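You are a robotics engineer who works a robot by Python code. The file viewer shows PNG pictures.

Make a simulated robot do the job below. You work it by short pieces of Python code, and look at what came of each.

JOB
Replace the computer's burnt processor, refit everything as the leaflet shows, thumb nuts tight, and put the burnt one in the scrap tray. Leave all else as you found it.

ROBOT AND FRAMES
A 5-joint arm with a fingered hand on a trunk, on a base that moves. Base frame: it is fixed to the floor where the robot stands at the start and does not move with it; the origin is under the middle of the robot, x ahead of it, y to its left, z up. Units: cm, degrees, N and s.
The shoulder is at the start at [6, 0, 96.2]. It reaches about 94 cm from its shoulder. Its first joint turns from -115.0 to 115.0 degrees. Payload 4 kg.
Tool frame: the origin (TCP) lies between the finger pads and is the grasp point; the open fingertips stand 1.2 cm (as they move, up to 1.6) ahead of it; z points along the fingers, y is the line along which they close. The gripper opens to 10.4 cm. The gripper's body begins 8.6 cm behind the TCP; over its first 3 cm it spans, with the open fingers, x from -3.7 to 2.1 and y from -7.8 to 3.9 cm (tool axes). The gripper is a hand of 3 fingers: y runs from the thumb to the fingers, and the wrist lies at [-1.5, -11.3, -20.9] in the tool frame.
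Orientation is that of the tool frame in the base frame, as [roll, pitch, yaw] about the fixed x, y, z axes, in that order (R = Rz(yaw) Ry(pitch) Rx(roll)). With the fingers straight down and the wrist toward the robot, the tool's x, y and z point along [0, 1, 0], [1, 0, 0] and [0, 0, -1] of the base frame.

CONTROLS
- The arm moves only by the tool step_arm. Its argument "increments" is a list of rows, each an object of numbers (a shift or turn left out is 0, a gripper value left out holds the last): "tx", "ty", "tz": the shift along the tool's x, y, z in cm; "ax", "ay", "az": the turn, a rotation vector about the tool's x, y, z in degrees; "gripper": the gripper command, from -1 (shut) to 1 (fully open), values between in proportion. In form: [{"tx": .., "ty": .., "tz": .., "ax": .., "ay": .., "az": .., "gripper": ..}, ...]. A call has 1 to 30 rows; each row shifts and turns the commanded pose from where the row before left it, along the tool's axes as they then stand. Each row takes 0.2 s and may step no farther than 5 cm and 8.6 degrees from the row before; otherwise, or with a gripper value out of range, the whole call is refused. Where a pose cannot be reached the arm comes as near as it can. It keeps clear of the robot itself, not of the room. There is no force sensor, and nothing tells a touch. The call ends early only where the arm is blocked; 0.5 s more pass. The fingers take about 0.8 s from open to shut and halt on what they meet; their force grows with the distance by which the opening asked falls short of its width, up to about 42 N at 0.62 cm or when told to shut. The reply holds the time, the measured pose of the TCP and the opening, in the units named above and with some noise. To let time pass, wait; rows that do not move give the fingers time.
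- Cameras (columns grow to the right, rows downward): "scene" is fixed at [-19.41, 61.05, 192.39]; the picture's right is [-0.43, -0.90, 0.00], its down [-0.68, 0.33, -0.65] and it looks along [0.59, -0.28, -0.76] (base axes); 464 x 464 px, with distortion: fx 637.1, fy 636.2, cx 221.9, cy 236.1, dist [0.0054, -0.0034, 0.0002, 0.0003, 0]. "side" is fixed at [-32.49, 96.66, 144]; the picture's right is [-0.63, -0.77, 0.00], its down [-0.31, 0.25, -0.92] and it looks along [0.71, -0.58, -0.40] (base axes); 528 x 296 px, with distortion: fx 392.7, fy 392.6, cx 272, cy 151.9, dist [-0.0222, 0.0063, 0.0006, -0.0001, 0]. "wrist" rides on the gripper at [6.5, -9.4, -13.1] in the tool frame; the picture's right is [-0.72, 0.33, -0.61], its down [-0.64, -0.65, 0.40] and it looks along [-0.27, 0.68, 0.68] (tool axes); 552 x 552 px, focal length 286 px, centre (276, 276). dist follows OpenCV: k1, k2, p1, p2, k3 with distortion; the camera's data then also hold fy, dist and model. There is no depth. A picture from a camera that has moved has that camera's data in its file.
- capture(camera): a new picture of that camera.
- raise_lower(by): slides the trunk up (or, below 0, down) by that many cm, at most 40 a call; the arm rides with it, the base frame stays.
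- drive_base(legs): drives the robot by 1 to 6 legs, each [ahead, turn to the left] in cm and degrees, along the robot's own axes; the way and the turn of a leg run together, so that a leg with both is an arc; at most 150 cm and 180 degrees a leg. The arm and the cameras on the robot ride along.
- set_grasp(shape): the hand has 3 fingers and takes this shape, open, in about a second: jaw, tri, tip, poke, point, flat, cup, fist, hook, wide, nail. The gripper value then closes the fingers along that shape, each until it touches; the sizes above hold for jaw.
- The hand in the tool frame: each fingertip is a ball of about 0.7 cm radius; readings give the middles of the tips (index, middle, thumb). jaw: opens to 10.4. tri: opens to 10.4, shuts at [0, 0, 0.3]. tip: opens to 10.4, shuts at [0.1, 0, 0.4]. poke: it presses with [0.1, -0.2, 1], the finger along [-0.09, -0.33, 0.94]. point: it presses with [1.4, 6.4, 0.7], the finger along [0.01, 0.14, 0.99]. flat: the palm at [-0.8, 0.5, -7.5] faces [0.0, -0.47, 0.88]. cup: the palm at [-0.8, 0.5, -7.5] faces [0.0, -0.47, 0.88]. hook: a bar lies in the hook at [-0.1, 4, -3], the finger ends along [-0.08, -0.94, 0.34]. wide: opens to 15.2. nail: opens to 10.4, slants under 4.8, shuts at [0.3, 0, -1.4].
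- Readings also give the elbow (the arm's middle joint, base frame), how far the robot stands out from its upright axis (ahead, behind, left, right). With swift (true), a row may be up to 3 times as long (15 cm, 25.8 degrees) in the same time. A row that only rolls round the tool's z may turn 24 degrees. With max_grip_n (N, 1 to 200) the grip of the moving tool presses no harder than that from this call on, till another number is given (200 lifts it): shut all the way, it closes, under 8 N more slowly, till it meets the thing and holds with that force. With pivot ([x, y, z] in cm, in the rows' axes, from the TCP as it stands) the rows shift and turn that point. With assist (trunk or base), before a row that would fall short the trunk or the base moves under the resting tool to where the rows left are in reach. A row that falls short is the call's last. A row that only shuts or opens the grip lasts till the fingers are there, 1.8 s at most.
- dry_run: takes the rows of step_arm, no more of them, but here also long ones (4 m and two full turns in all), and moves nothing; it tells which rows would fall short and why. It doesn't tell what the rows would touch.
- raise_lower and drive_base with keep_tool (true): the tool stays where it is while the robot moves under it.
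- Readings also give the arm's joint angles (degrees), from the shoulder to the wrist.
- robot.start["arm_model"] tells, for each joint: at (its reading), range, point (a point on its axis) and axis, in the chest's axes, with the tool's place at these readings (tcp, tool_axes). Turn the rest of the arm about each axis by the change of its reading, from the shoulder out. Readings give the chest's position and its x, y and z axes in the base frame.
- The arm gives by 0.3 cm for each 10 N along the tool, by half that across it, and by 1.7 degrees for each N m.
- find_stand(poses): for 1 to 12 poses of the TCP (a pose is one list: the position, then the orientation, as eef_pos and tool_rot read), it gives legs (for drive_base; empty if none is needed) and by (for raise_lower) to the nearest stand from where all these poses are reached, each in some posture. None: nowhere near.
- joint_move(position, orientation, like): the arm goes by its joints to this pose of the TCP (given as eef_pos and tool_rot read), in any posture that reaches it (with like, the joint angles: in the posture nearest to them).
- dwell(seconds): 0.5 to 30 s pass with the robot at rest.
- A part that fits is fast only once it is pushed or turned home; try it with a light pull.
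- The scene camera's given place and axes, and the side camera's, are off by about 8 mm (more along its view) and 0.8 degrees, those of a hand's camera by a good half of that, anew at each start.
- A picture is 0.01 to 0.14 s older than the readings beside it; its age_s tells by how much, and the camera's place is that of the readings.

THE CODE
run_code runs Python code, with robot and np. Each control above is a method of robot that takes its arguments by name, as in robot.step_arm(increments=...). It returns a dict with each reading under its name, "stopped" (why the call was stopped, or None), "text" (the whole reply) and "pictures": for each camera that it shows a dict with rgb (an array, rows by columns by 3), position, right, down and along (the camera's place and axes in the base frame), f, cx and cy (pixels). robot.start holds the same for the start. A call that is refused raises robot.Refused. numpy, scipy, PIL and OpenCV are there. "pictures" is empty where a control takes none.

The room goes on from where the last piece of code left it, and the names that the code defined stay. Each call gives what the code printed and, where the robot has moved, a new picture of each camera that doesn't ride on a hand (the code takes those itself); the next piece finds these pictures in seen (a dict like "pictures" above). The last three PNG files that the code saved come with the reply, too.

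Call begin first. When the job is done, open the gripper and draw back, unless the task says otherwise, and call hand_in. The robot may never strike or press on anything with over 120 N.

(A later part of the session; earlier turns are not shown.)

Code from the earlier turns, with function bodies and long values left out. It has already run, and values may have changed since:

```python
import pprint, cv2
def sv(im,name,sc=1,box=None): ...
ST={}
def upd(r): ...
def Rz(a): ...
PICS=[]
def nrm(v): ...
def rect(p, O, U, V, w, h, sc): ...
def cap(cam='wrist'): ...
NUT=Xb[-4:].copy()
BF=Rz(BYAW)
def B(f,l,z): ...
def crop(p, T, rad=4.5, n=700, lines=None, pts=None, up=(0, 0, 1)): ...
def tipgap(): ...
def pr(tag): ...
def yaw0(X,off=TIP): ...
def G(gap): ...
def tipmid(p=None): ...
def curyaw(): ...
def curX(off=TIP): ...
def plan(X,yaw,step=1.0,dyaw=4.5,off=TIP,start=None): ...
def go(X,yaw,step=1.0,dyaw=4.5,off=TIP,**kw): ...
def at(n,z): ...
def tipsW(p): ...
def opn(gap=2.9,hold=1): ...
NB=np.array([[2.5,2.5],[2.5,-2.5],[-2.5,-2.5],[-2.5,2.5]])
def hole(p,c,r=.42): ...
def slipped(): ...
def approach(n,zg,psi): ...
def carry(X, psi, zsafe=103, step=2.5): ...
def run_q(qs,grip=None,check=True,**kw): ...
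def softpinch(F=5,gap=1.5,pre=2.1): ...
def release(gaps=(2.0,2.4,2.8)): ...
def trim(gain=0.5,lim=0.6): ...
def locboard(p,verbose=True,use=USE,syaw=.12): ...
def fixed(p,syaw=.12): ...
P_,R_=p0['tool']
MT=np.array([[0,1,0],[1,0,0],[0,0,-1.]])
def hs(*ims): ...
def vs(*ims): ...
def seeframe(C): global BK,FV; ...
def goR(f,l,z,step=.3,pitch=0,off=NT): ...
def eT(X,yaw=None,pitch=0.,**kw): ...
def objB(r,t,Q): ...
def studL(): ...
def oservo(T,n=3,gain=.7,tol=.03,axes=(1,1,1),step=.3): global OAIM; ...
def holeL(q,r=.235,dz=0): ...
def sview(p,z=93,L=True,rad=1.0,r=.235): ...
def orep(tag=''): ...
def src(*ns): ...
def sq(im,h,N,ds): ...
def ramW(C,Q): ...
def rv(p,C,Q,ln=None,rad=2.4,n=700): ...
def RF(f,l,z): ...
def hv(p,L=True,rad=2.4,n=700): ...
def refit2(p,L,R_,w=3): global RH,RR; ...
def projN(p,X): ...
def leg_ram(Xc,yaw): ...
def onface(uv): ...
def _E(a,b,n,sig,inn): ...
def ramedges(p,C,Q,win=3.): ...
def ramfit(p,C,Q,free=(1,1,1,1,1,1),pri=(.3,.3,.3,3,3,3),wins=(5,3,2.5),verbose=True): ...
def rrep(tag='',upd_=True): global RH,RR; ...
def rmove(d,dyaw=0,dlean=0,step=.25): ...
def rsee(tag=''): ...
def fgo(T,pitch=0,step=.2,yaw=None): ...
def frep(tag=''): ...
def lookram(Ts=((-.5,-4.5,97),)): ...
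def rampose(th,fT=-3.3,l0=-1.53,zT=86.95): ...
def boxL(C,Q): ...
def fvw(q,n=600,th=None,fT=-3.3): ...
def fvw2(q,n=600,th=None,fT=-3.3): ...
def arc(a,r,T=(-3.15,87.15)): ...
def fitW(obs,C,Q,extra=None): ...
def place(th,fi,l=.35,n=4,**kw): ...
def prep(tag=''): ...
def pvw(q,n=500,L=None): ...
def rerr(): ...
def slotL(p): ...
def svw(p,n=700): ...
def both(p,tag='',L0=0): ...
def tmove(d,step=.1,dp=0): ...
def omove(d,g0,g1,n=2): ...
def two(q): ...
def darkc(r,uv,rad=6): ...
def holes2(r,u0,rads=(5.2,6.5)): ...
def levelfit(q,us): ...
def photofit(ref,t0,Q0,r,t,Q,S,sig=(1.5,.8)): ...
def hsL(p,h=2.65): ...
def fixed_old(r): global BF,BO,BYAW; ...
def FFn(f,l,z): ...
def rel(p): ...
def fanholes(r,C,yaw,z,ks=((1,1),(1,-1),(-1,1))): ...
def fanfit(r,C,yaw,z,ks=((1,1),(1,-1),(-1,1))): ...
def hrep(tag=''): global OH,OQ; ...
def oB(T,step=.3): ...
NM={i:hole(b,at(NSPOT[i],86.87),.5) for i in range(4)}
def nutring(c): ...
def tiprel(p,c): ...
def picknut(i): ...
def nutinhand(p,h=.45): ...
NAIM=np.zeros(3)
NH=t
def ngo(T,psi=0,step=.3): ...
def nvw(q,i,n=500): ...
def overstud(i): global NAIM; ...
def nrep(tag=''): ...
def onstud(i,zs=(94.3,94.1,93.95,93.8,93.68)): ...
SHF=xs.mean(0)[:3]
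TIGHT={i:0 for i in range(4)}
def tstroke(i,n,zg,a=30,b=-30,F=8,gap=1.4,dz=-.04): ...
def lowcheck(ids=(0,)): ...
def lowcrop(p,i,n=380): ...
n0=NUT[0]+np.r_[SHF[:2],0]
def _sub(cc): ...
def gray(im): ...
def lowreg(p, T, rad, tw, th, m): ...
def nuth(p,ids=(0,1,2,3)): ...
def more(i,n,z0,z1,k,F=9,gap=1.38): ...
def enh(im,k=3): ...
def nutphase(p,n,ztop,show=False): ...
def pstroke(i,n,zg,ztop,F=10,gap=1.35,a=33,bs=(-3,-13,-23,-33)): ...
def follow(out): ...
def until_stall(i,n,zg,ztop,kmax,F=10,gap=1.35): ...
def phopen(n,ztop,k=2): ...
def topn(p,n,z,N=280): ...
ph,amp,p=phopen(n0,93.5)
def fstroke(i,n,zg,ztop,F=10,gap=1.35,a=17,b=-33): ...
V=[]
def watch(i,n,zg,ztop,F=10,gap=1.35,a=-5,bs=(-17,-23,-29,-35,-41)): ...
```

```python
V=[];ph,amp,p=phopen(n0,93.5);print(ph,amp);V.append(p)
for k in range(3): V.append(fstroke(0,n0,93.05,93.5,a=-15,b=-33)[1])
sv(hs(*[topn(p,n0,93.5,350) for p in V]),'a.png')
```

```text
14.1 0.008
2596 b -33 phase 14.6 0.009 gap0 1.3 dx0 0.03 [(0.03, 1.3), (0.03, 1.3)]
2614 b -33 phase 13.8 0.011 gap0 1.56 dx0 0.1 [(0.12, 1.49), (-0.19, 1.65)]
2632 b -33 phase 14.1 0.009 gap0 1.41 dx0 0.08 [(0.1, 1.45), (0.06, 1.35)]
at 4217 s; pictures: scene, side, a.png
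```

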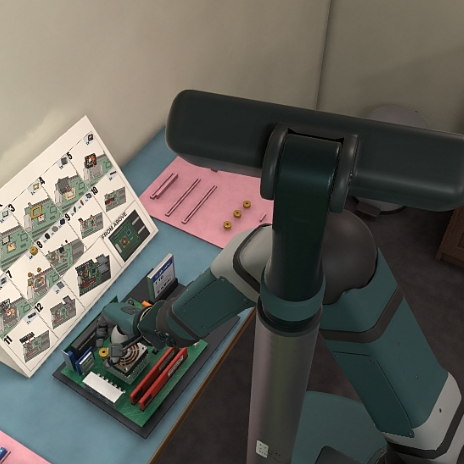

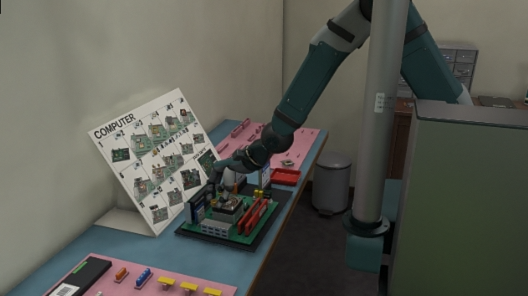

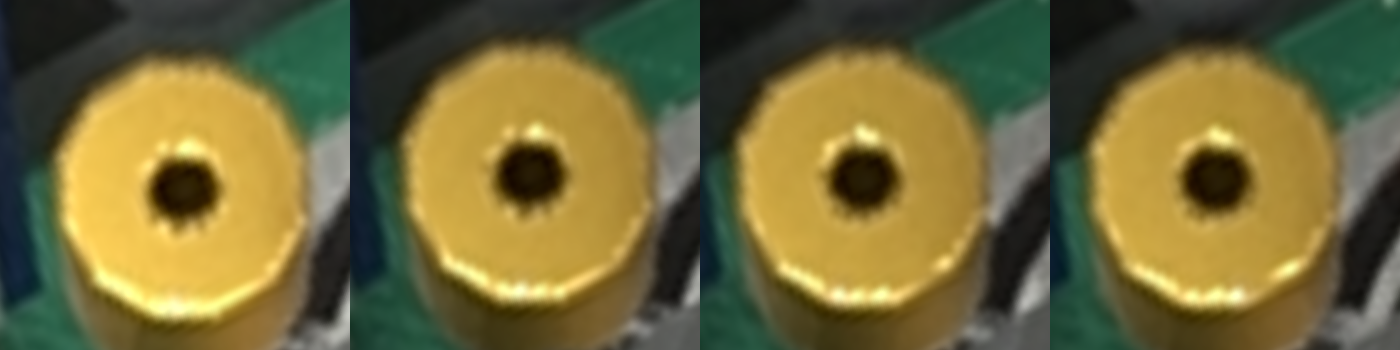

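```python
V=[]
for a_ in(17,27,10): V.append(fstroke(0,n0,93.05,93.5,F=16,gap=1.3,a=a_,b=-33)[1])
print(locboard(V[-1],False,syaw=1))
sv(hs(*[topn(p,n0,93.5,350) for p in V]),'a.png')
```

```text
2682 b -33 phase 22.6 0.009 gap0 1.2 dx0 -0.05 [(0.46, 1.12), (0.13, 1.28)]
2742 b -33 phase 3.5 0.013 gap0 1.18 dx0 0.09 [(-0.11, 1.08), (0.18, 0.99)]
2785 b -33 phase 1.7 0.012 gap0 1.14 dx0 0.16 [(0.4, 1.09), (-0.12, 1.1)]
(array([ 0.  , -0.04,  0.2 ,  0.04]), 9)
at 4246 s; pictures: scene, side, a.png
```

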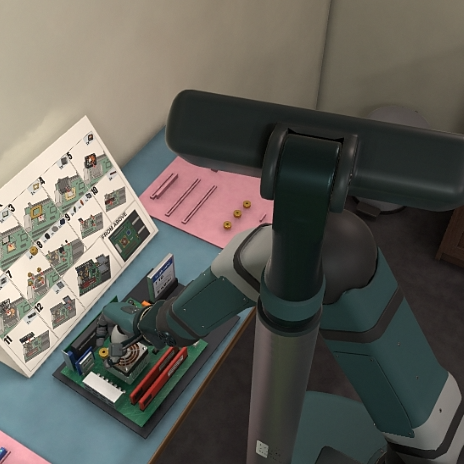

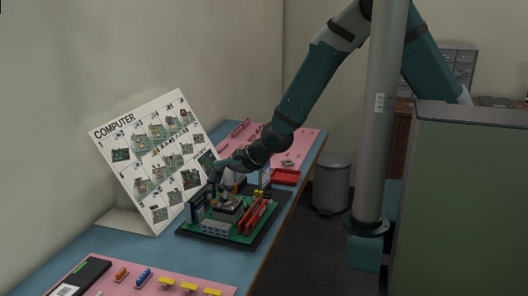

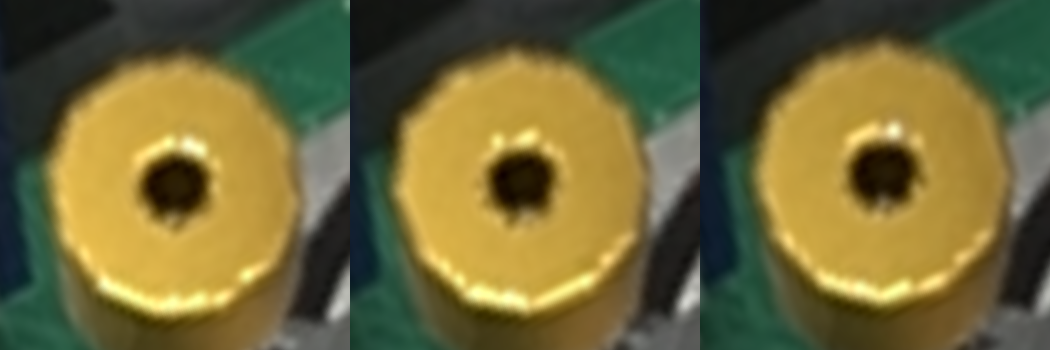

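```python
import datetime, inspect
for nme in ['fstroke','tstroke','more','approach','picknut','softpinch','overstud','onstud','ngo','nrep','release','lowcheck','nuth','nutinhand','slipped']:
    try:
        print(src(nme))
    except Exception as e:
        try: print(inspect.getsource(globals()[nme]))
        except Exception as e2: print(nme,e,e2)
print(NUT,NB,NM,TIGHT,n0,SHF)
```

```text
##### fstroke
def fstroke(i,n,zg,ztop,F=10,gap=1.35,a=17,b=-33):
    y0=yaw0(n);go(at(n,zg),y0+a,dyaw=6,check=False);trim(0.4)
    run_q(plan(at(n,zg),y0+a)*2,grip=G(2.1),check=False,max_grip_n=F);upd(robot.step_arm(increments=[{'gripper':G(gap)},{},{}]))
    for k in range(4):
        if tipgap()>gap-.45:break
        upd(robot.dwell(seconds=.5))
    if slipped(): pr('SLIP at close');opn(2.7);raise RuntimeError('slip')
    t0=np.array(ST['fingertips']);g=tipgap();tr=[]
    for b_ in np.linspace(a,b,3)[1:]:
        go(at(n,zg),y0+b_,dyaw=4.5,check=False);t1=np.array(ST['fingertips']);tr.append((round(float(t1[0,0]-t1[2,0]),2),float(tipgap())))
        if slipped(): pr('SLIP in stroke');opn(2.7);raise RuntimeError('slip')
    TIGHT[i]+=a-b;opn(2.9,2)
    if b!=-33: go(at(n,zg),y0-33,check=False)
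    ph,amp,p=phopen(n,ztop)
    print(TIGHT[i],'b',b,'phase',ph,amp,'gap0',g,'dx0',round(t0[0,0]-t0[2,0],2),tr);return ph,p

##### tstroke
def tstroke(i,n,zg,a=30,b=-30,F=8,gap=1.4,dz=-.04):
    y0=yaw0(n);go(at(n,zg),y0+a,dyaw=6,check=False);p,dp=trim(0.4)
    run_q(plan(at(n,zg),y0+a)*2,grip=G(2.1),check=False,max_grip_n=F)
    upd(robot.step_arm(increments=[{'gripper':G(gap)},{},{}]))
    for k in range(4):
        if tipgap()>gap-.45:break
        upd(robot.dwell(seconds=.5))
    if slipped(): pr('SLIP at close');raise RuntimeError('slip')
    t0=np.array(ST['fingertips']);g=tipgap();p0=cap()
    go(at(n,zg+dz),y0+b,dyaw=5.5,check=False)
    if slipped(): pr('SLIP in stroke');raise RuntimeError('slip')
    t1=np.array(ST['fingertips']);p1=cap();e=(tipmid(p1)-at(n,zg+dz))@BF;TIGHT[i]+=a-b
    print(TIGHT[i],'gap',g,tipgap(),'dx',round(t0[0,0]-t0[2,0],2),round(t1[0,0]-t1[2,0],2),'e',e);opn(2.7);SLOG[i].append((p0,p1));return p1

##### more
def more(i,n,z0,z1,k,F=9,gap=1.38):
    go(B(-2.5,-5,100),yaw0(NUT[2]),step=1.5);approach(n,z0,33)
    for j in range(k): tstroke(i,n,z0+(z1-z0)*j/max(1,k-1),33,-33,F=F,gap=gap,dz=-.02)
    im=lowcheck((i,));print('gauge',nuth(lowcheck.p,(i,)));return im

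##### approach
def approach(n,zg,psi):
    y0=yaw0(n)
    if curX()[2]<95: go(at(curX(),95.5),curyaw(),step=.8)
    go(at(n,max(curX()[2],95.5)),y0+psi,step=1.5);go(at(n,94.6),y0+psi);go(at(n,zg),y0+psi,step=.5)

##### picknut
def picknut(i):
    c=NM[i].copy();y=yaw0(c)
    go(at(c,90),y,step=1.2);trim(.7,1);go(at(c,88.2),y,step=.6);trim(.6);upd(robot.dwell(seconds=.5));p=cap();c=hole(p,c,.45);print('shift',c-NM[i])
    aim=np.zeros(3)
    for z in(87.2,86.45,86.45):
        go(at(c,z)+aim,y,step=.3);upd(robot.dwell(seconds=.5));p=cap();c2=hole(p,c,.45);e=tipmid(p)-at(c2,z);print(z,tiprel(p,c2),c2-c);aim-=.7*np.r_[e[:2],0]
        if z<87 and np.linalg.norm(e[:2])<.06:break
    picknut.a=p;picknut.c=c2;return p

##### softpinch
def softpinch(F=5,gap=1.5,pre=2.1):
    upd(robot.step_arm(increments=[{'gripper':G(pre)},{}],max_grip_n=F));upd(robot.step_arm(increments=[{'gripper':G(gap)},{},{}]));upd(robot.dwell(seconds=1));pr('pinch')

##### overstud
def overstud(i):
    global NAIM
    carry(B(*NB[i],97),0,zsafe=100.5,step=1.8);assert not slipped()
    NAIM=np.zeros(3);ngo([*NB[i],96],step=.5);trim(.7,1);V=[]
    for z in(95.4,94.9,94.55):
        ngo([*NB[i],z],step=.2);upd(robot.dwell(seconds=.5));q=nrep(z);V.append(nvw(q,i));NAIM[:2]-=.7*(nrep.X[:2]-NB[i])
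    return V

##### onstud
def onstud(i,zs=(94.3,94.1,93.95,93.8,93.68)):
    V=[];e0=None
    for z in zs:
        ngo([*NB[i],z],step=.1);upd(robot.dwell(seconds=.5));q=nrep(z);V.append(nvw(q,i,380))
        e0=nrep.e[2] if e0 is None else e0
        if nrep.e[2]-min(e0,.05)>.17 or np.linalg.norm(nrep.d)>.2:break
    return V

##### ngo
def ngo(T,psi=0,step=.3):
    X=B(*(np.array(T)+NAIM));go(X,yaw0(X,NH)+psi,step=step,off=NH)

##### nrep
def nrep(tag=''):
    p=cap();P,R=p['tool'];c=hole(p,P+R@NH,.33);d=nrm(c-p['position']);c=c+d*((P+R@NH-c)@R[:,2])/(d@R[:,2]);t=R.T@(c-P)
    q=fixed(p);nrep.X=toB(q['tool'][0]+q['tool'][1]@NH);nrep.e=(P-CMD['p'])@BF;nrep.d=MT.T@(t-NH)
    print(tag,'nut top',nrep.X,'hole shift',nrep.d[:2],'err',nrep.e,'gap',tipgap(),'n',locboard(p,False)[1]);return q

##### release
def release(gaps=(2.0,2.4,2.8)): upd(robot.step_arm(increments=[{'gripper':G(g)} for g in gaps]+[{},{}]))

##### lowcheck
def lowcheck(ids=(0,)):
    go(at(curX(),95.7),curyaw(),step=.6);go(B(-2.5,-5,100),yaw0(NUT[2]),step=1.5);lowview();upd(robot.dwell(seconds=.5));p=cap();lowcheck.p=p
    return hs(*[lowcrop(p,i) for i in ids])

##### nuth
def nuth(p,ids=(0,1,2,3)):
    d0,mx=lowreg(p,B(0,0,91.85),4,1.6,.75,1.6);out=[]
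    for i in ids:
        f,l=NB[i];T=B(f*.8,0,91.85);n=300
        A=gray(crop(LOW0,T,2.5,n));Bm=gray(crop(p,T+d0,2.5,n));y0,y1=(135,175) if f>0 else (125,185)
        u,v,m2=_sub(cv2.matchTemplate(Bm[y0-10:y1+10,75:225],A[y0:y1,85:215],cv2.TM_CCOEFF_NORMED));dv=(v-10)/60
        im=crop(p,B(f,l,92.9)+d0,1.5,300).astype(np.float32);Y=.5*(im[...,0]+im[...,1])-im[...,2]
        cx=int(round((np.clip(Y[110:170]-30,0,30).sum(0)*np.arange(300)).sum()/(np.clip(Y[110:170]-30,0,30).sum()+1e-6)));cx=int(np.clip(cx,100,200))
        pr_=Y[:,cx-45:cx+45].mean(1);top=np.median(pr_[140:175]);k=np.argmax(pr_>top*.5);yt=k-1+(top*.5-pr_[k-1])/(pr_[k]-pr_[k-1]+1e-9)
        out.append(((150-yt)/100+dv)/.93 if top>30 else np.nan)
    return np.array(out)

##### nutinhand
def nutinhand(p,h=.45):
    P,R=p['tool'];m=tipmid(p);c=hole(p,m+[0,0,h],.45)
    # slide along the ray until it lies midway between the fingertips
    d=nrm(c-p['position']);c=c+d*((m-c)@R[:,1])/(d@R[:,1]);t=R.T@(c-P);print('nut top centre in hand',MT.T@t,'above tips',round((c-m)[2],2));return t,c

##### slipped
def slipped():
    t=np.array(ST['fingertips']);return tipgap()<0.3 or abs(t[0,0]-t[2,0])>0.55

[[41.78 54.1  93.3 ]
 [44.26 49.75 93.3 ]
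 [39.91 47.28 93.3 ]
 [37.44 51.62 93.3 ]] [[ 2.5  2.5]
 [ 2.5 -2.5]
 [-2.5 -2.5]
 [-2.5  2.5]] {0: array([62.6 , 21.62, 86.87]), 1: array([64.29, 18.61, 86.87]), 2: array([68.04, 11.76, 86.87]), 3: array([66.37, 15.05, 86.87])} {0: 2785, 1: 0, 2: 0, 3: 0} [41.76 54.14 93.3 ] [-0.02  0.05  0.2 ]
at 4246 s; pictures: none, as the robot has not moved
```

```python
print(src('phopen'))
R_=[]
for a in (0,-12,8):
    ph,p=fstroke(0,n0,93.05,93.5,F=16,gap=1.3,a=a,b=-33);R_.append(crop(p,at(n0,93.3),1.6,330))
print(locboard(cap(),False))
sv(hs(*R_),'a.png')
```

```text
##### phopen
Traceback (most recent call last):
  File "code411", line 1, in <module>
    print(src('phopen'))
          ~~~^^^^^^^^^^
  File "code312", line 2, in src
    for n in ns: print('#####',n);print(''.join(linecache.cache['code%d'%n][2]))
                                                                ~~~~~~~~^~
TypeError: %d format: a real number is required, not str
at 4246 s; pictures: none, as the robot has not moved
```

```python
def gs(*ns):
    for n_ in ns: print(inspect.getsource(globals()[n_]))
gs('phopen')
R_=[]
for a in (0,-12,8):
    ph,p=fstroke(0,n0,93.05,93.5,F=16,gap=1.3,a=a,b=-33);R_.append(crop(p,at(n0,93.3),1.6,330))
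print(locboard(cap(),False))
sv(hs(*R_),'a.png')
```

```text
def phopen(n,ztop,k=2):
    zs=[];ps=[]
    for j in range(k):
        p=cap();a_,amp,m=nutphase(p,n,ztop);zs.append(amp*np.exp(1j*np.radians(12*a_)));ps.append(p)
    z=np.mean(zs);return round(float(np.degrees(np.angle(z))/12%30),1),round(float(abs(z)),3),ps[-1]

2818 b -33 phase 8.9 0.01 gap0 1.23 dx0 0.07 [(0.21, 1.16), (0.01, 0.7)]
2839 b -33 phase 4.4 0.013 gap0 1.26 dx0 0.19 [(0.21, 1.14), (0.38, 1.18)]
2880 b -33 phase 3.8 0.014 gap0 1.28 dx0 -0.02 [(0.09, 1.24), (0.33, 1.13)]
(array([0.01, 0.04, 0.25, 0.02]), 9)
at 4270 s; pictures: scene, side, a.png
```

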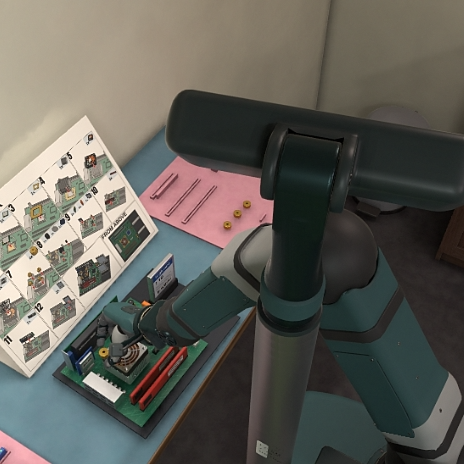

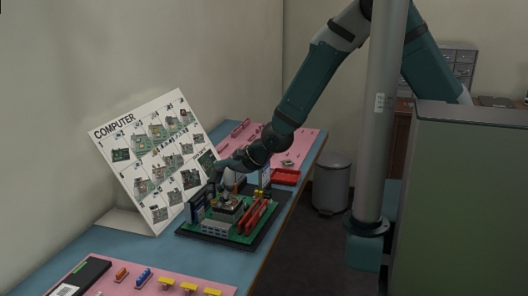

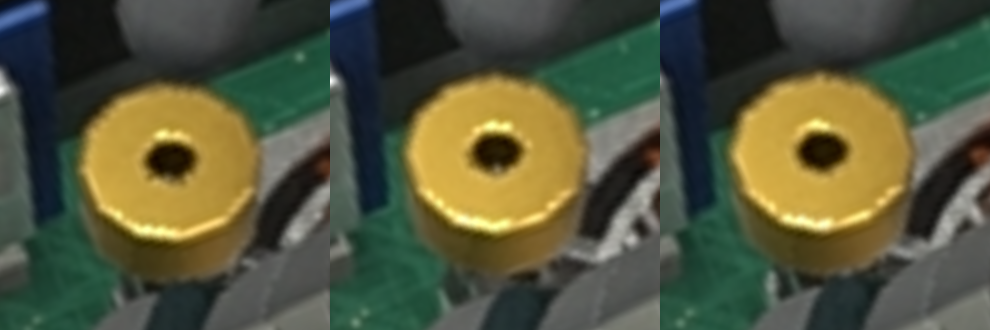

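```python
for a in (-15,12,-10,4):
    ph,p=fstroke(0,n0,93.0,93.5,F=16,gap=1.3,a=a,b=-33)
print(locboard(cap(),False))
```

```text
2898 b -33 phase 29.9 0.01 gap0 1.17 dx0 -0.06 [(0.3, 1.13), (0.19, 1.22)]
2943 b -33 phase 0.1 0.008 gap0 0.93 dx0 0.22 [(0.04, 1.21), (0.01, 1.14)]
2966 b -33 phase 28.6 0.011 gap0 1.15 dx0 0.12 [(0.28, 1.22), (0.13, 1.1)]
3003 b -33 phase 27.7 0.009 gap0 1.23 dx0 0.09 [(0.1, 1.11), (0.1, 1.21)]
(array([-0.07, -0.02,  0.11,  0.03]), 9)
at 4302 s; pictures: scene, side
```

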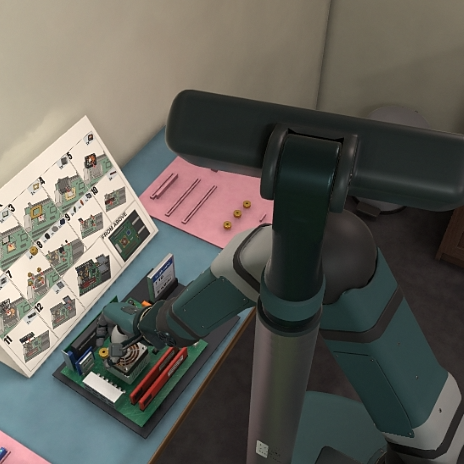

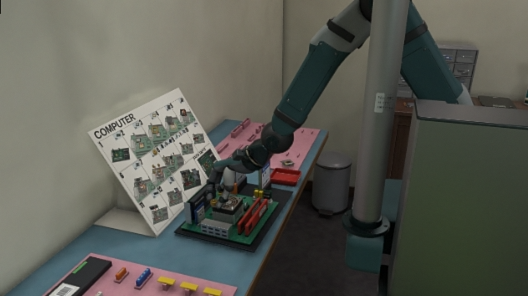

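```python
import linecache,re
go(at(curX(),95.7),curyaw(),step=.6);go(B(-2.5,-5,100.5),yaw0(NUT[2]),step=1.5)
carry(at(NM[1],93),0,zsafe=101)
p=picknut(1)
sv(hs(crop(p,at(picknut.c,86.8),3,500,pts=tipsW(p)),cv2.resize(p['rgb'],(500,500))),'a.png')
```

```text
shift [ 0.05 -0.06  0.  ]
87.2 [[2.18, -0.05, 0.18], [-2.3, -0.09, 0.34]] [-0.    0.04  0.  ]
86.45 [[1.9, 0.03, -0.46], [-2.23, 0.1, -0.38]] [ 0.11 -0.03  0.  ]
86.45 [[2.39, 0.08, -0.24], [-2.08, 0.07, -0.18]] [ 0.16 -0.06  0.  ]
at 4317 s; pictures: scene, side, a.png
```

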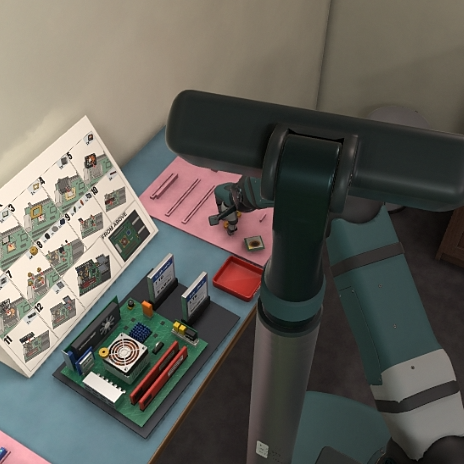

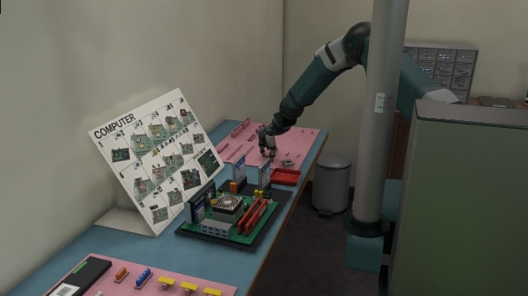

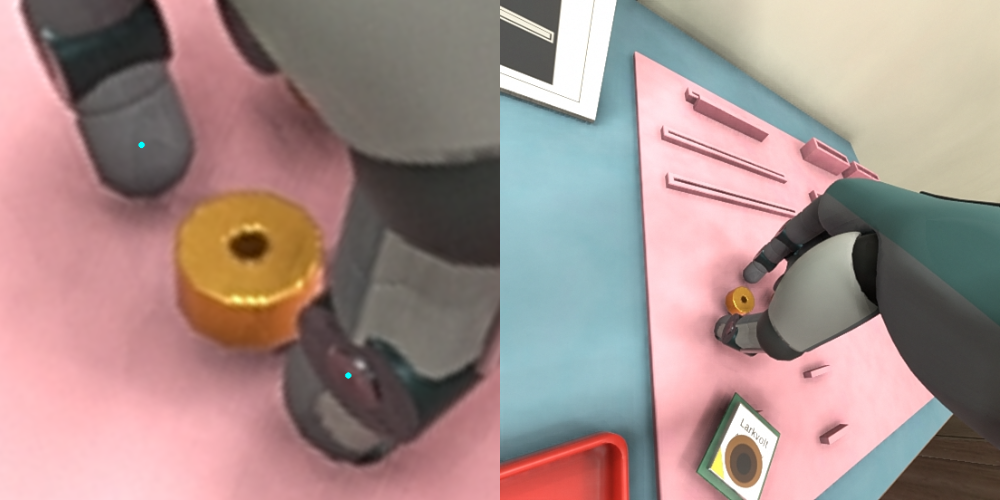

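```python
y=curyaw();go(curX()+Rz(y)@[-.12,.02,-.05],y,step=.1);softpinch(8,1.35);assert not slipped()
a=cap();eT(curX()+[0,0,2],y,vup=.25);upd(robot.dwell(seconds=1));p=cap();pr('up')
for r in(a,p):t,c=nutinhand(r)
sv(hs(*[crop(r,tipmid(r)+[0,0,.3],2.4,500,lines=nutring(nutinhand(r)[1]),pts=tipsW(r)[::2]) for r in(a,p)]),'a.png')
```

```text
pinch 1.71 1.35 [0.05, 1.31, 0.21] [0.03, -1.44, 0.17] 4320.2
up 1.69 1.33 [0.05, 1.35, 0.3] [0.07, -1.38, 0.18] 4323.4
nut top centre in hand [-0.07 -0.08 -0.01] above tips 0.18
nut top centre in hand [-0.01 -0.28 -0.31] above tips -0.07
nut top centre in hand [-0.07 -0.08 -0.01] above tips 0.18
nut top centre in hand [-0.01 -0.28 -0.31] above tips -0.07
at 4323 s; pictures: scene, side, a.png
```

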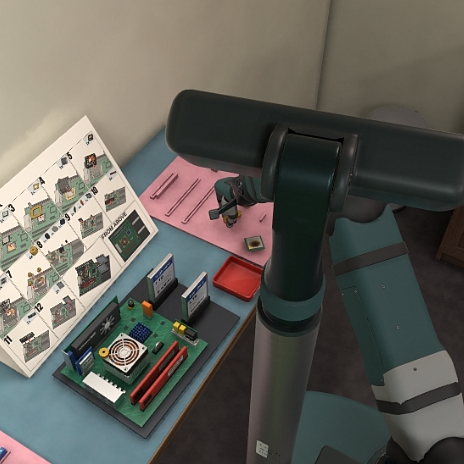

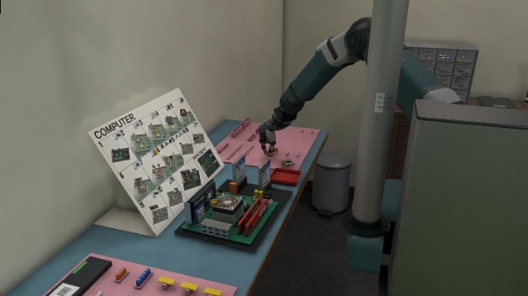

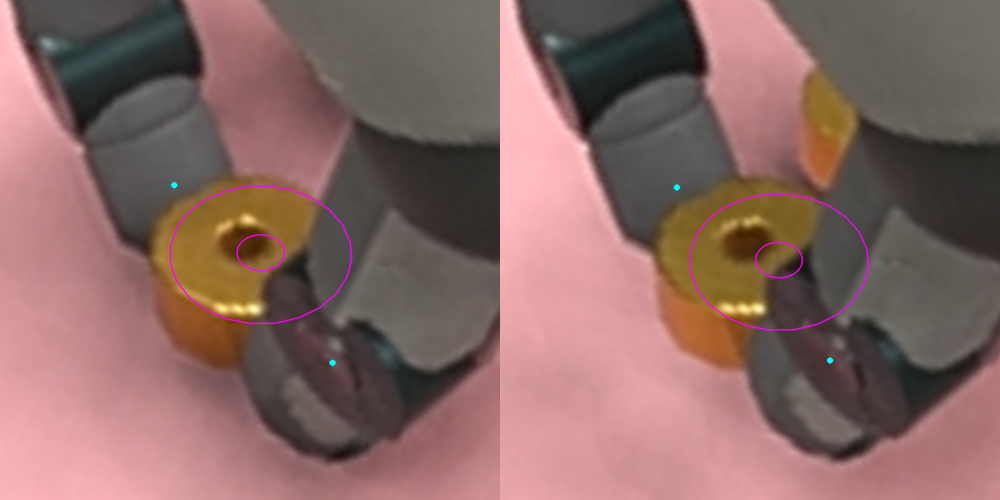

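```python
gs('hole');print('old NH',MT.T@NH)
NH_old=NH.copy()
def nutinhand2(p,t0,rad=.3):
    P,R=p['tool'];m=tipmid(p);c=P+R@t0
    for k in range(2): c=hole(p,c,rad)
    d=nrm(c-p['position']);c=c+d*((m-c)@R[:,1])/(d@R[:,1]);t=R.T@(c-P);print('nut top centre in hand',MT.T@t,'above tips',round((c-m)[2],2));return t,c
p2=cap()
O=[nutinhand2(r,NH_old) for r in(a,p,p2)]
sv(hs(*[crop(r,tipmid(r)+[0,0,.3],2.4,450,lines=nutring(o[1]),pts=tipsW(r)[::2]) for r,o in zip((a,p,p2),O)]),'a.png')
```

```text
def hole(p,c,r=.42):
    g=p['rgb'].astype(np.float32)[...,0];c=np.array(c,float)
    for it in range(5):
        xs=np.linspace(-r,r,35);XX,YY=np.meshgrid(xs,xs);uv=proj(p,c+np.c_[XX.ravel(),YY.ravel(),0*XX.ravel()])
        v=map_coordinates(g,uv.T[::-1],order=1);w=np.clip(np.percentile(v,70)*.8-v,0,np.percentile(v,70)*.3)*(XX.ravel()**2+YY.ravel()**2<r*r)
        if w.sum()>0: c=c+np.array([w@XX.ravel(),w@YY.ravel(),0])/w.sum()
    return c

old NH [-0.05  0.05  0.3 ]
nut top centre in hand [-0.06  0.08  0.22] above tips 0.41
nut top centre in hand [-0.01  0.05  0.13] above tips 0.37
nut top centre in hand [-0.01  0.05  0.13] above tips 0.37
at 4323 s; pictures: a.png
```

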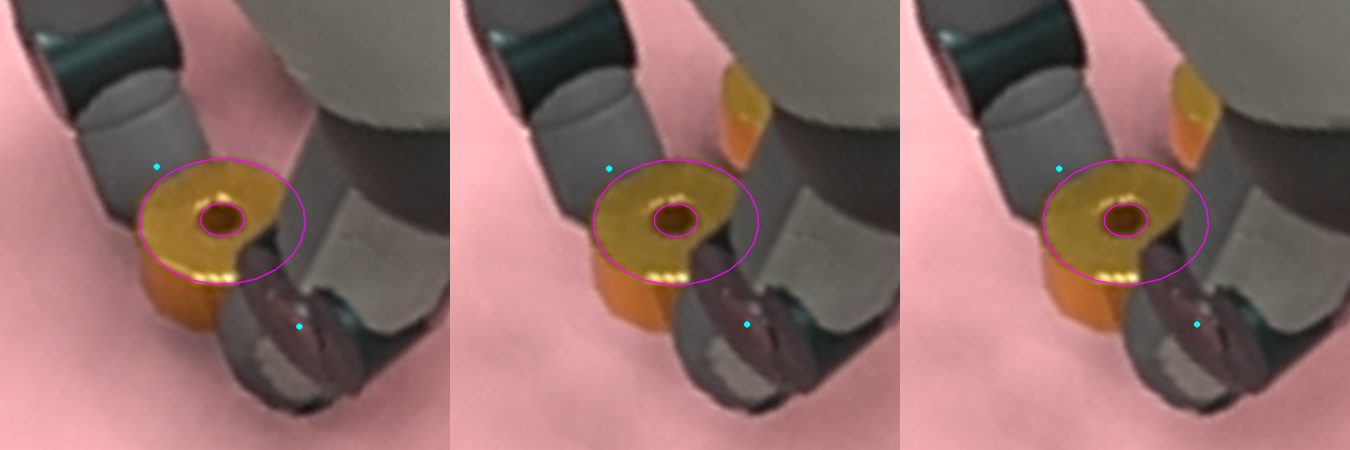

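```python
NH=MT@np.array([-.04,.06,.19])
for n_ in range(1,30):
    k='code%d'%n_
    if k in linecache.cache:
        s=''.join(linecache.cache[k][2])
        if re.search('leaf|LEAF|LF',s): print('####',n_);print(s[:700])
print(len(PICS))
sv(vs(hs(*[cv2.resize(PICS[i]['rgb'],(276,276)) for i in range(0,6)]),hs(*[cv2.resize(PICS[i]['rgb'],(276,276)) for i in range(6,12)]),hs(*[cv2.resize(PICS[i]['rgb'],(276,276)) for i in range(12,18)])),'a.png')
```

```text
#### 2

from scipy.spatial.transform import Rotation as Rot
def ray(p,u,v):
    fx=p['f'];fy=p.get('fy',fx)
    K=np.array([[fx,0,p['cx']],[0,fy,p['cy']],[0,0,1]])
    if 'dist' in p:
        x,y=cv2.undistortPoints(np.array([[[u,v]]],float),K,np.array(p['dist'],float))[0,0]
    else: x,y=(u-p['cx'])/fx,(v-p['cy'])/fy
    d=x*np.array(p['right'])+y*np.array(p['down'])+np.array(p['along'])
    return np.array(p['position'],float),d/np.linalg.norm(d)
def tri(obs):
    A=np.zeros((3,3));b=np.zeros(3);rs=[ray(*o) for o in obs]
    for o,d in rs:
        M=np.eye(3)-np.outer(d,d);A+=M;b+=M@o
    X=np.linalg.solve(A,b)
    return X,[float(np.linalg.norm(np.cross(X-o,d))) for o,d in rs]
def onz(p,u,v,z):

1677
at 4323 s; pictures: a.png
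```

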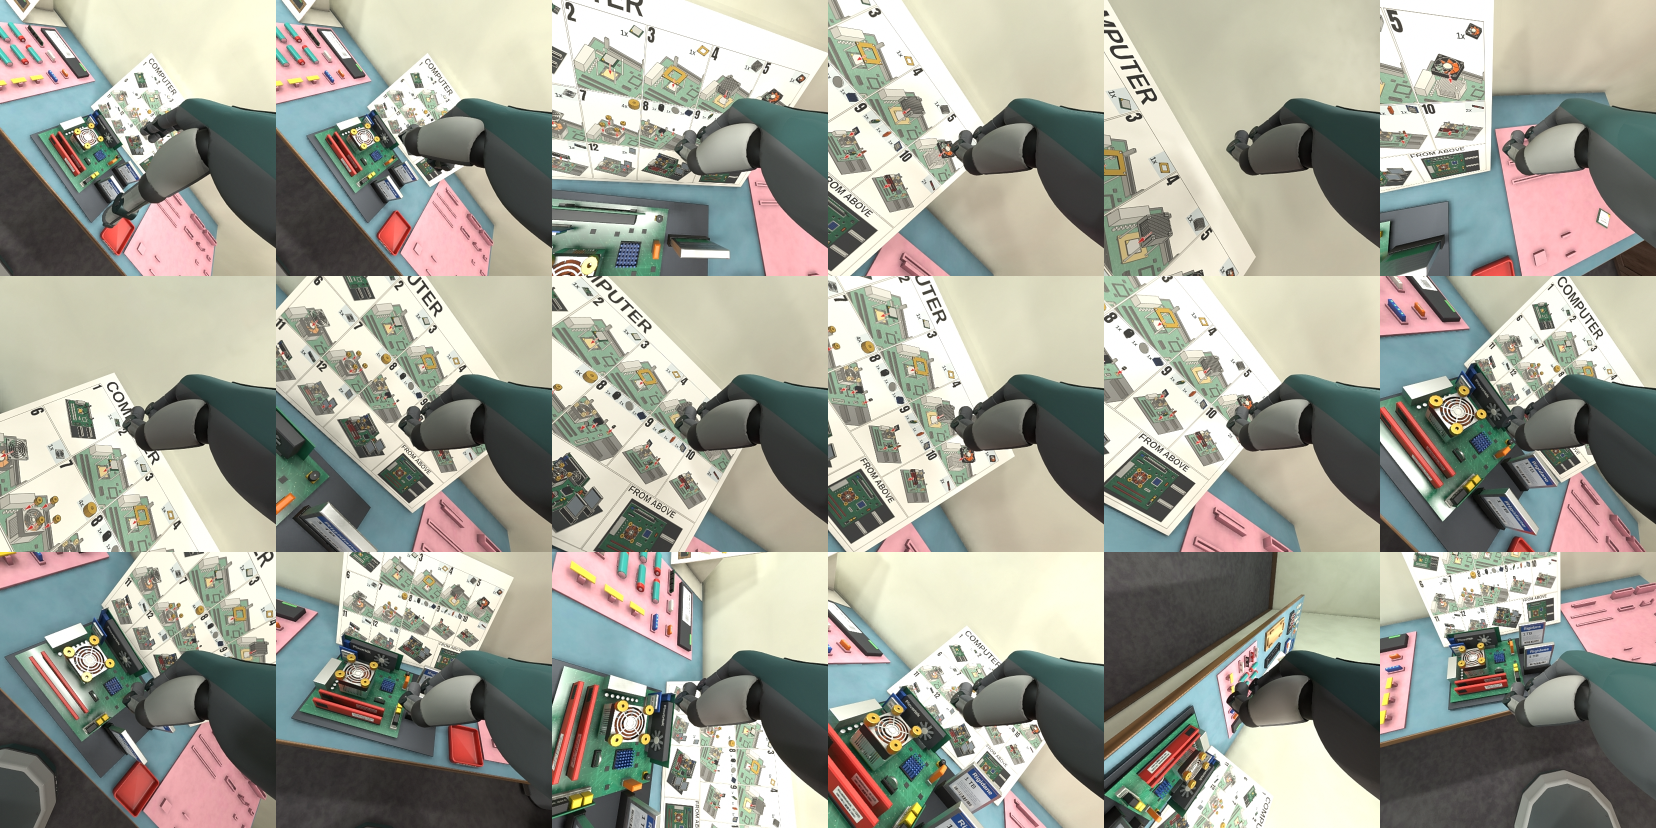

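```python
sv(hs(cv2.resize(PICS[6]['rgb'][352:552,0:240],None,fx=3.5,fy=3.5,interpolation=cv2.INTER_CUBIC),cv2.resize(PICS[2]['rgb'][150:350,0:240],None,fx=3.5,fy=3.5,interpolation=cv2.INTER_CUBIC)),'a.png')
```

```text
at 4323 s; pictures: a.png
```

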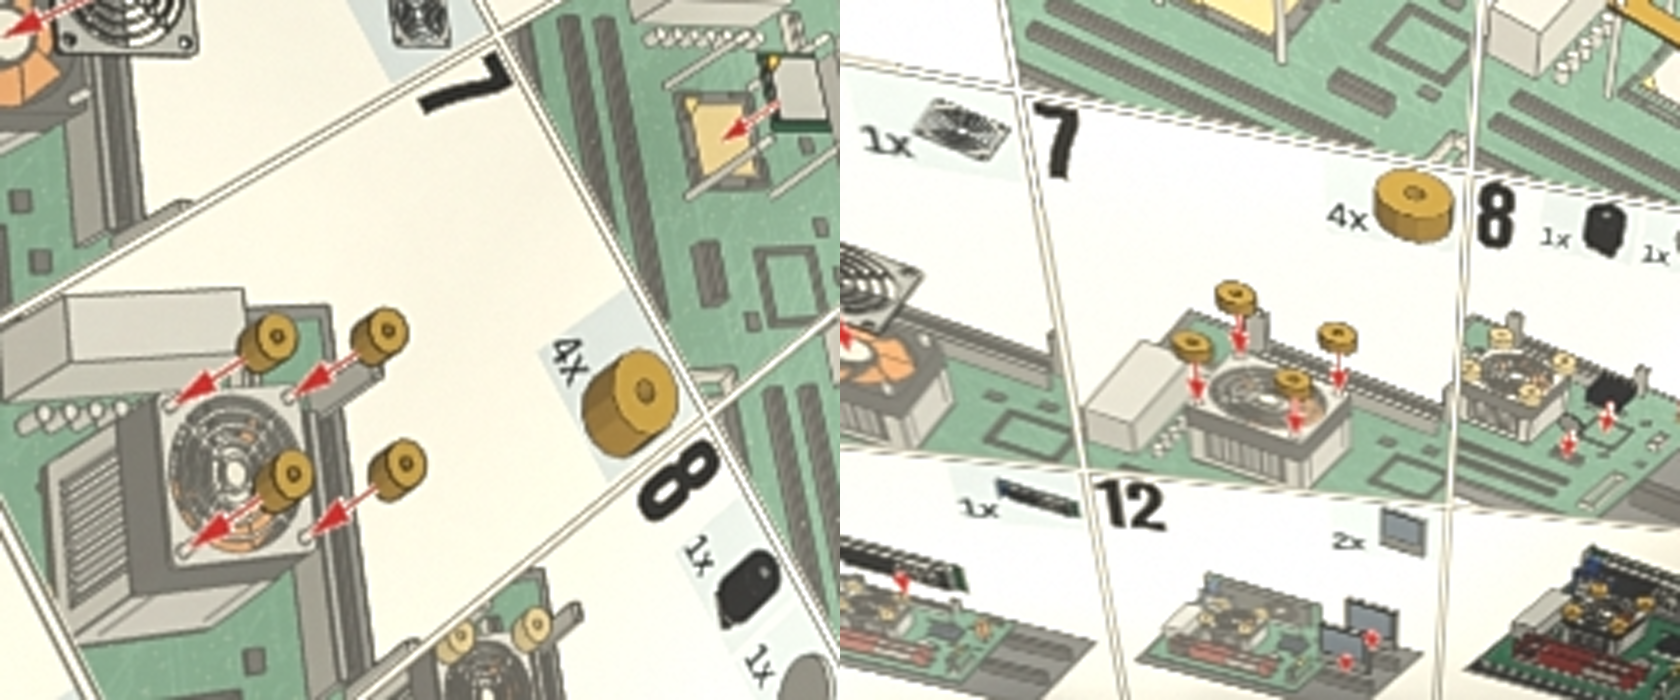

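```python
eT(at(curX(),92),curyaw(),vup=.6)
V=overstud(1);sv(hs(*V),'a.png')
```

```text
95.4 nut top [ 2.46 -2.48 95.28] hole shift [-0.06  0.02] err [ 0.04  0.1  -0.  ] gap 1.27 n 9
94.9 nut top [ 2.53 -2.48 94.76] hole shift [0.04 0.  ] err [0.02 0.11 0.01] gap 1.31 n 9
94.55 nut top [ 2.5  -2.53 94.36] hole shift [0.05 0.01] err [ 0.05  0.01 -0.03] gap 1.31 n 9
at 4337 s; pictures: scene, side, a.png
```

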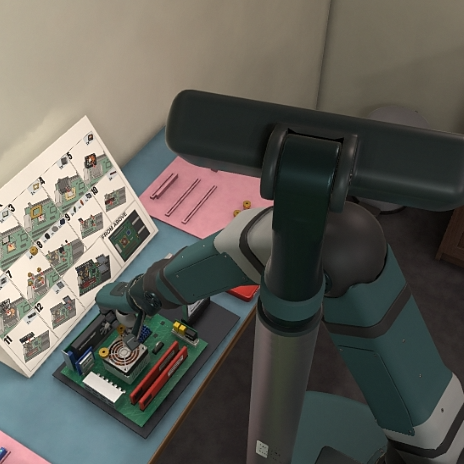

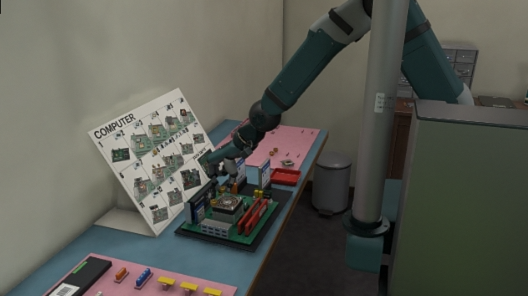

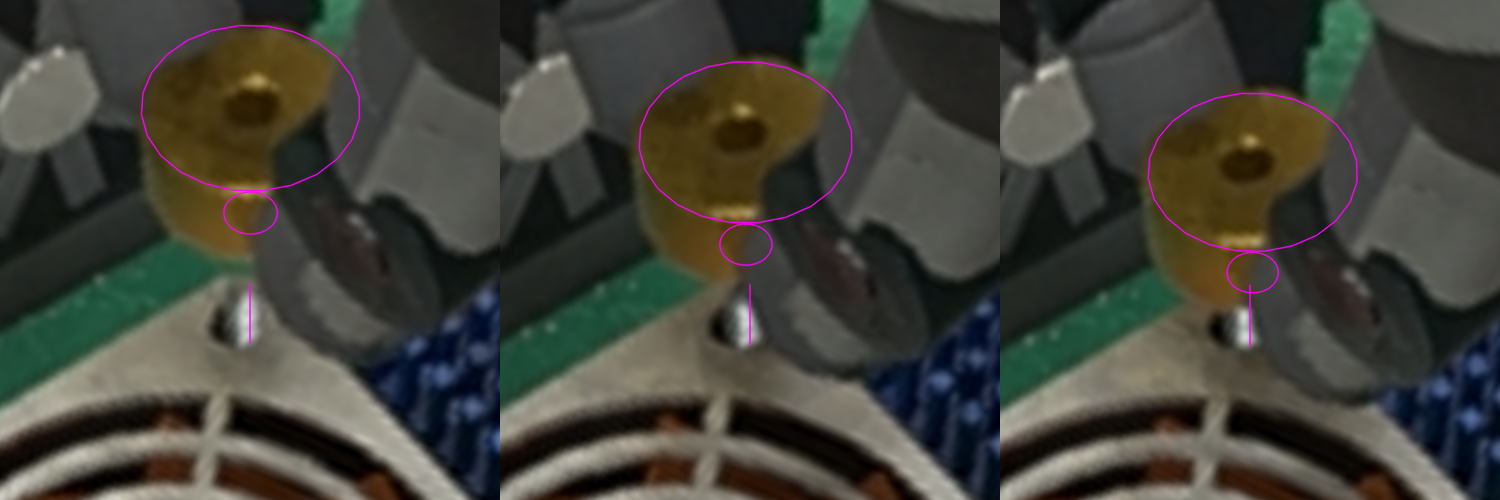

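```python
NAIM[:2]+=[0,.04];V=onstud(1);sv(hs(*V[-4:]),'a.png')
```

```text
94.3 nut top [ 2.46 -2.44 94.19] hole shift [-0.01  0.03] err [-0.07  0.05  0.03] gap 1.12 n 9
94.1 nut top [ 2.45 -2.5  94.01] hole shift [0.   0.02] err [-0.    0.    0.04] gap 1.12 n 9
93.95 nut top [ 2.48 -2.48 93.75] hole shift [-0.03  0.04] err [-0.08 -0.02 -0.04] gap 1.42 n 9
93.8 nut top [ 2.51 -2.47 93.62] hole shift [-0.04  0.03] err [ 0.05  0.02 -0.01] gap 1.37 n 9
93.68 nut top [ 2.5  -2.51 93.56] hole shift [0.02 0.03] err [ 0.01 -0.01  0.05] gap 1.28 n 9
at 4343 s; pictures: scene, side, a.png
```

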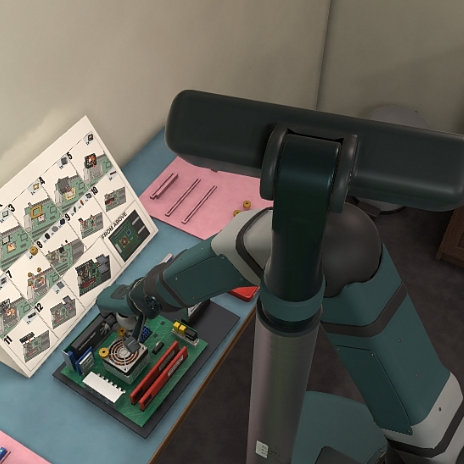

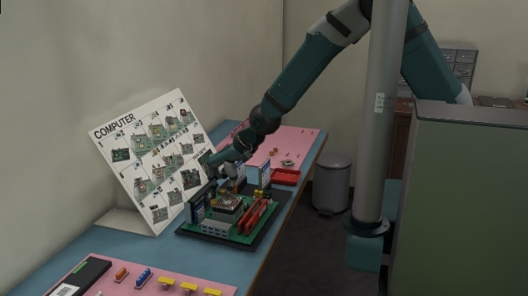

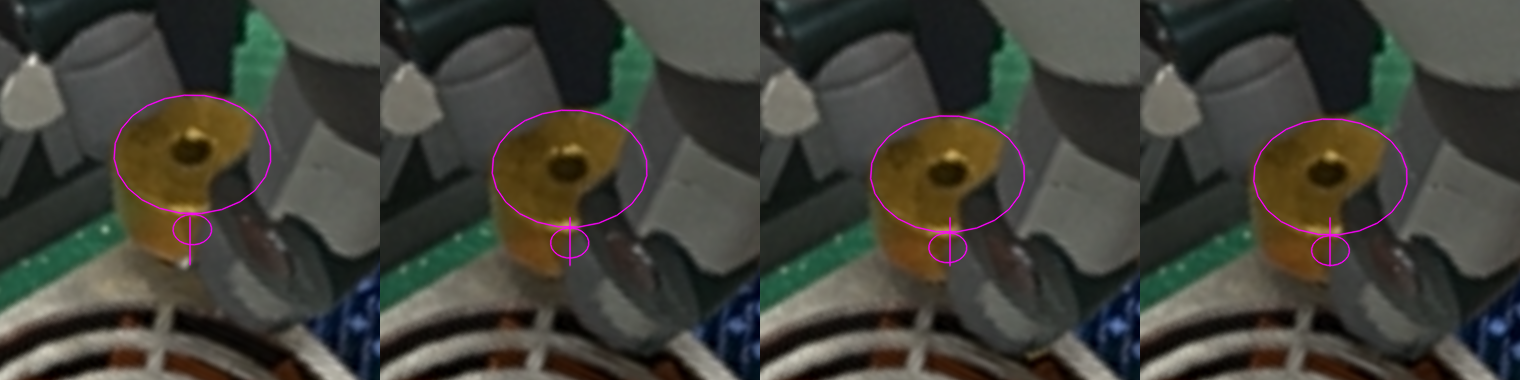

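```python
xs=np.array([locboard(r,False)[0] for r in PICS[-7:]]);SHF=xs.mean(0)[:3];print(SHF)
ngo([*NB[1],93.68],-15,step=.1);pr('turned');q=nrep()
release((1.9,2.3,2.7));a=fixed(cap())
im=lowcheck((0,1));print(nuth(lowcheck.p,(0,1)))
sv(hs(crop(a,B(*NB[1],93.3),2.2,im.shape[0]),im),'a.png')
```

```text
[0.   0.03 0.15]
turned 1.64 1.4 [0.15, 1.39, 0.26] [-0.05, -1.41, 0.18] 4344.5
 nut top [ 2.54 -2.48 93.61] hole shift [-0.03 -0.02] err [0.05 0.02 0.06] gap 1.4 n 8
[0.71 1.05]
at 4353 s; pictures: scene, side, a.png
```

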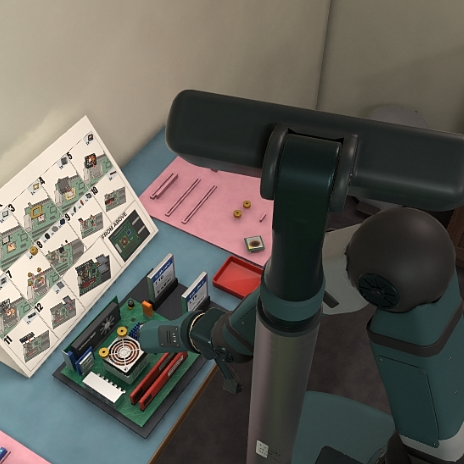

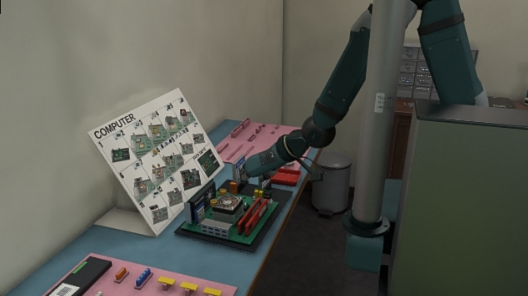

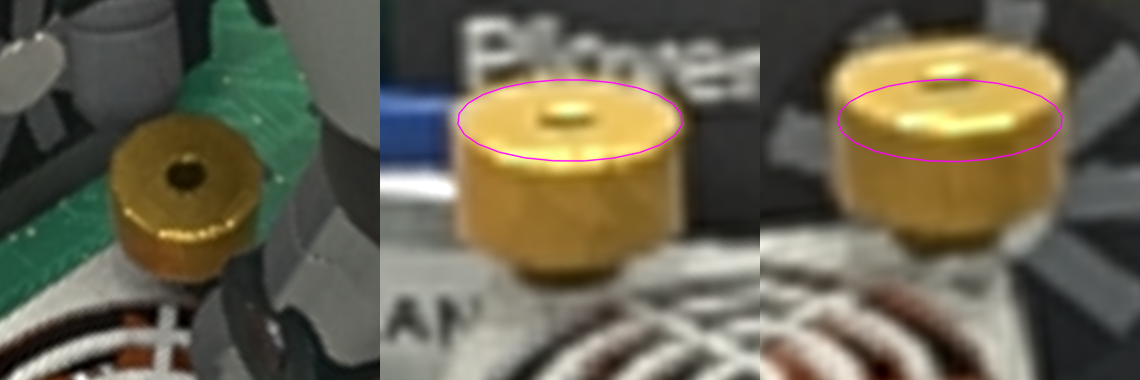

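```python
n1=NUT[1]+np.r_[SHF[:2],0];TIGHT[1]=15
go(B(-2.5,-5,100),yaw0(NUT[2]),step=1.5);approach(n1,93.35,20)
for k in range(3): p=tstroke(1,n1,93.33,20,-20,F=6,gap=1.45,dz=-.1)
for k in range(4): p=tstroke(1,n1,93.31,30,-30,F=8,gap=1.45,dz=-.08)
im=lowcheck((0,1));print(nuth(lowcheck.p,(0,1)));sv(hs(crop(p,n1,2.2,im.shape[0]),im),'a.png')
```

```text
55 gap 1.44 1.36 dx -0.01 -0.06 e [ 0.04 -0.02  0.09]
95 gap 1.34 1.34 dx -0.06 -0.06 e [ 0.07 -0.01  0.16]
135 gap 1.54 1.4 dx 0.0 -0.06 e [-0.03 -0.06  0.11]
195 gap 1.49 1.54 dx 0.18 -0.02 e [0.15 0.04 0.14]
255 gap 1.35 1.22 dx 0.06 -0.06 e [-0.07 -0.06  0.14]
315 gap 1.2 1.3 dx -0.1 0.05 e [ 0.15 -0.08  0.12]
375 gap 1.34 1.4 dx 0.02 -0.04 e [ 0.12 -0.    0.02]
[0.71 1.01]
at 4425 s; pictures: scene, side, a.png
```

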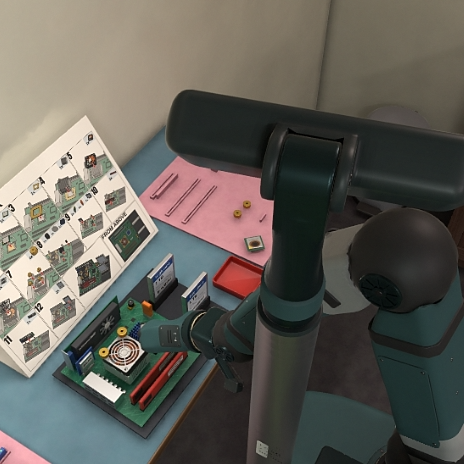

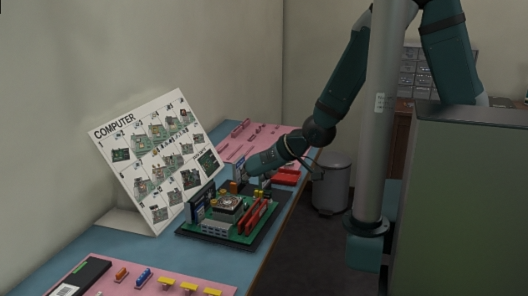

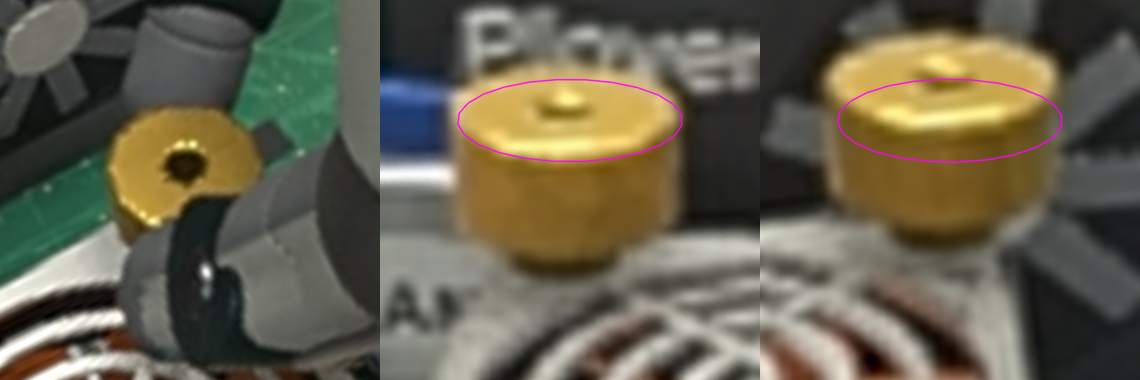

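```python
im=more(1,n1,93.28,93.18,12);sv(im,'a.png')
```

```text
441 gap 1.27 1.44 dx 0.01 0.05 e [ 0.06 -0.08  0.15]
507 gap 1.27 1.26 dx 0.03 -0.1 e [ 0.01 -0.03  0.25]
573 gap 1.41 1.28 dx -0.01 -0.08 e [ 0.06 -0.03  0.18]
639 gap 1.38 1.27 dx -0.13 0.11 e [-0.03 -0.01  0.09]
705 gap 1.36 1.26 dx -0.1 0.09 e [ 0.   -0.04  0.12]
771 gap 1.57 1.42 dx 0.12 0.03 e [ 0.06 -0.08  0.01]
837 gap 1.43 1.27 dx 0.06 -0.01 e [ 0.06 -0.14  0.13]
903 gap 1.39 1.24 dx -0.07 -0.04 e [ 0.01 -0.06  0.18]
969 gap 1.42 1.35 dx 0.06 0.06 e [0.07 0.03 0.04]
1035 gap 1.4 1.33 dx 0.11 -0.01 e [0.02 0.11 0.23]
1101 gap 1.38 1.26 dx 0.13 -0.09 e [-0.04 -0.03  0.22]
1167 gap 1.42 0.9 dx -0.03 0.06 e [ 0.13 -0.08  0.12]
gauge [0.91]
at 4551 s; pictures: scene, side, a.png
```

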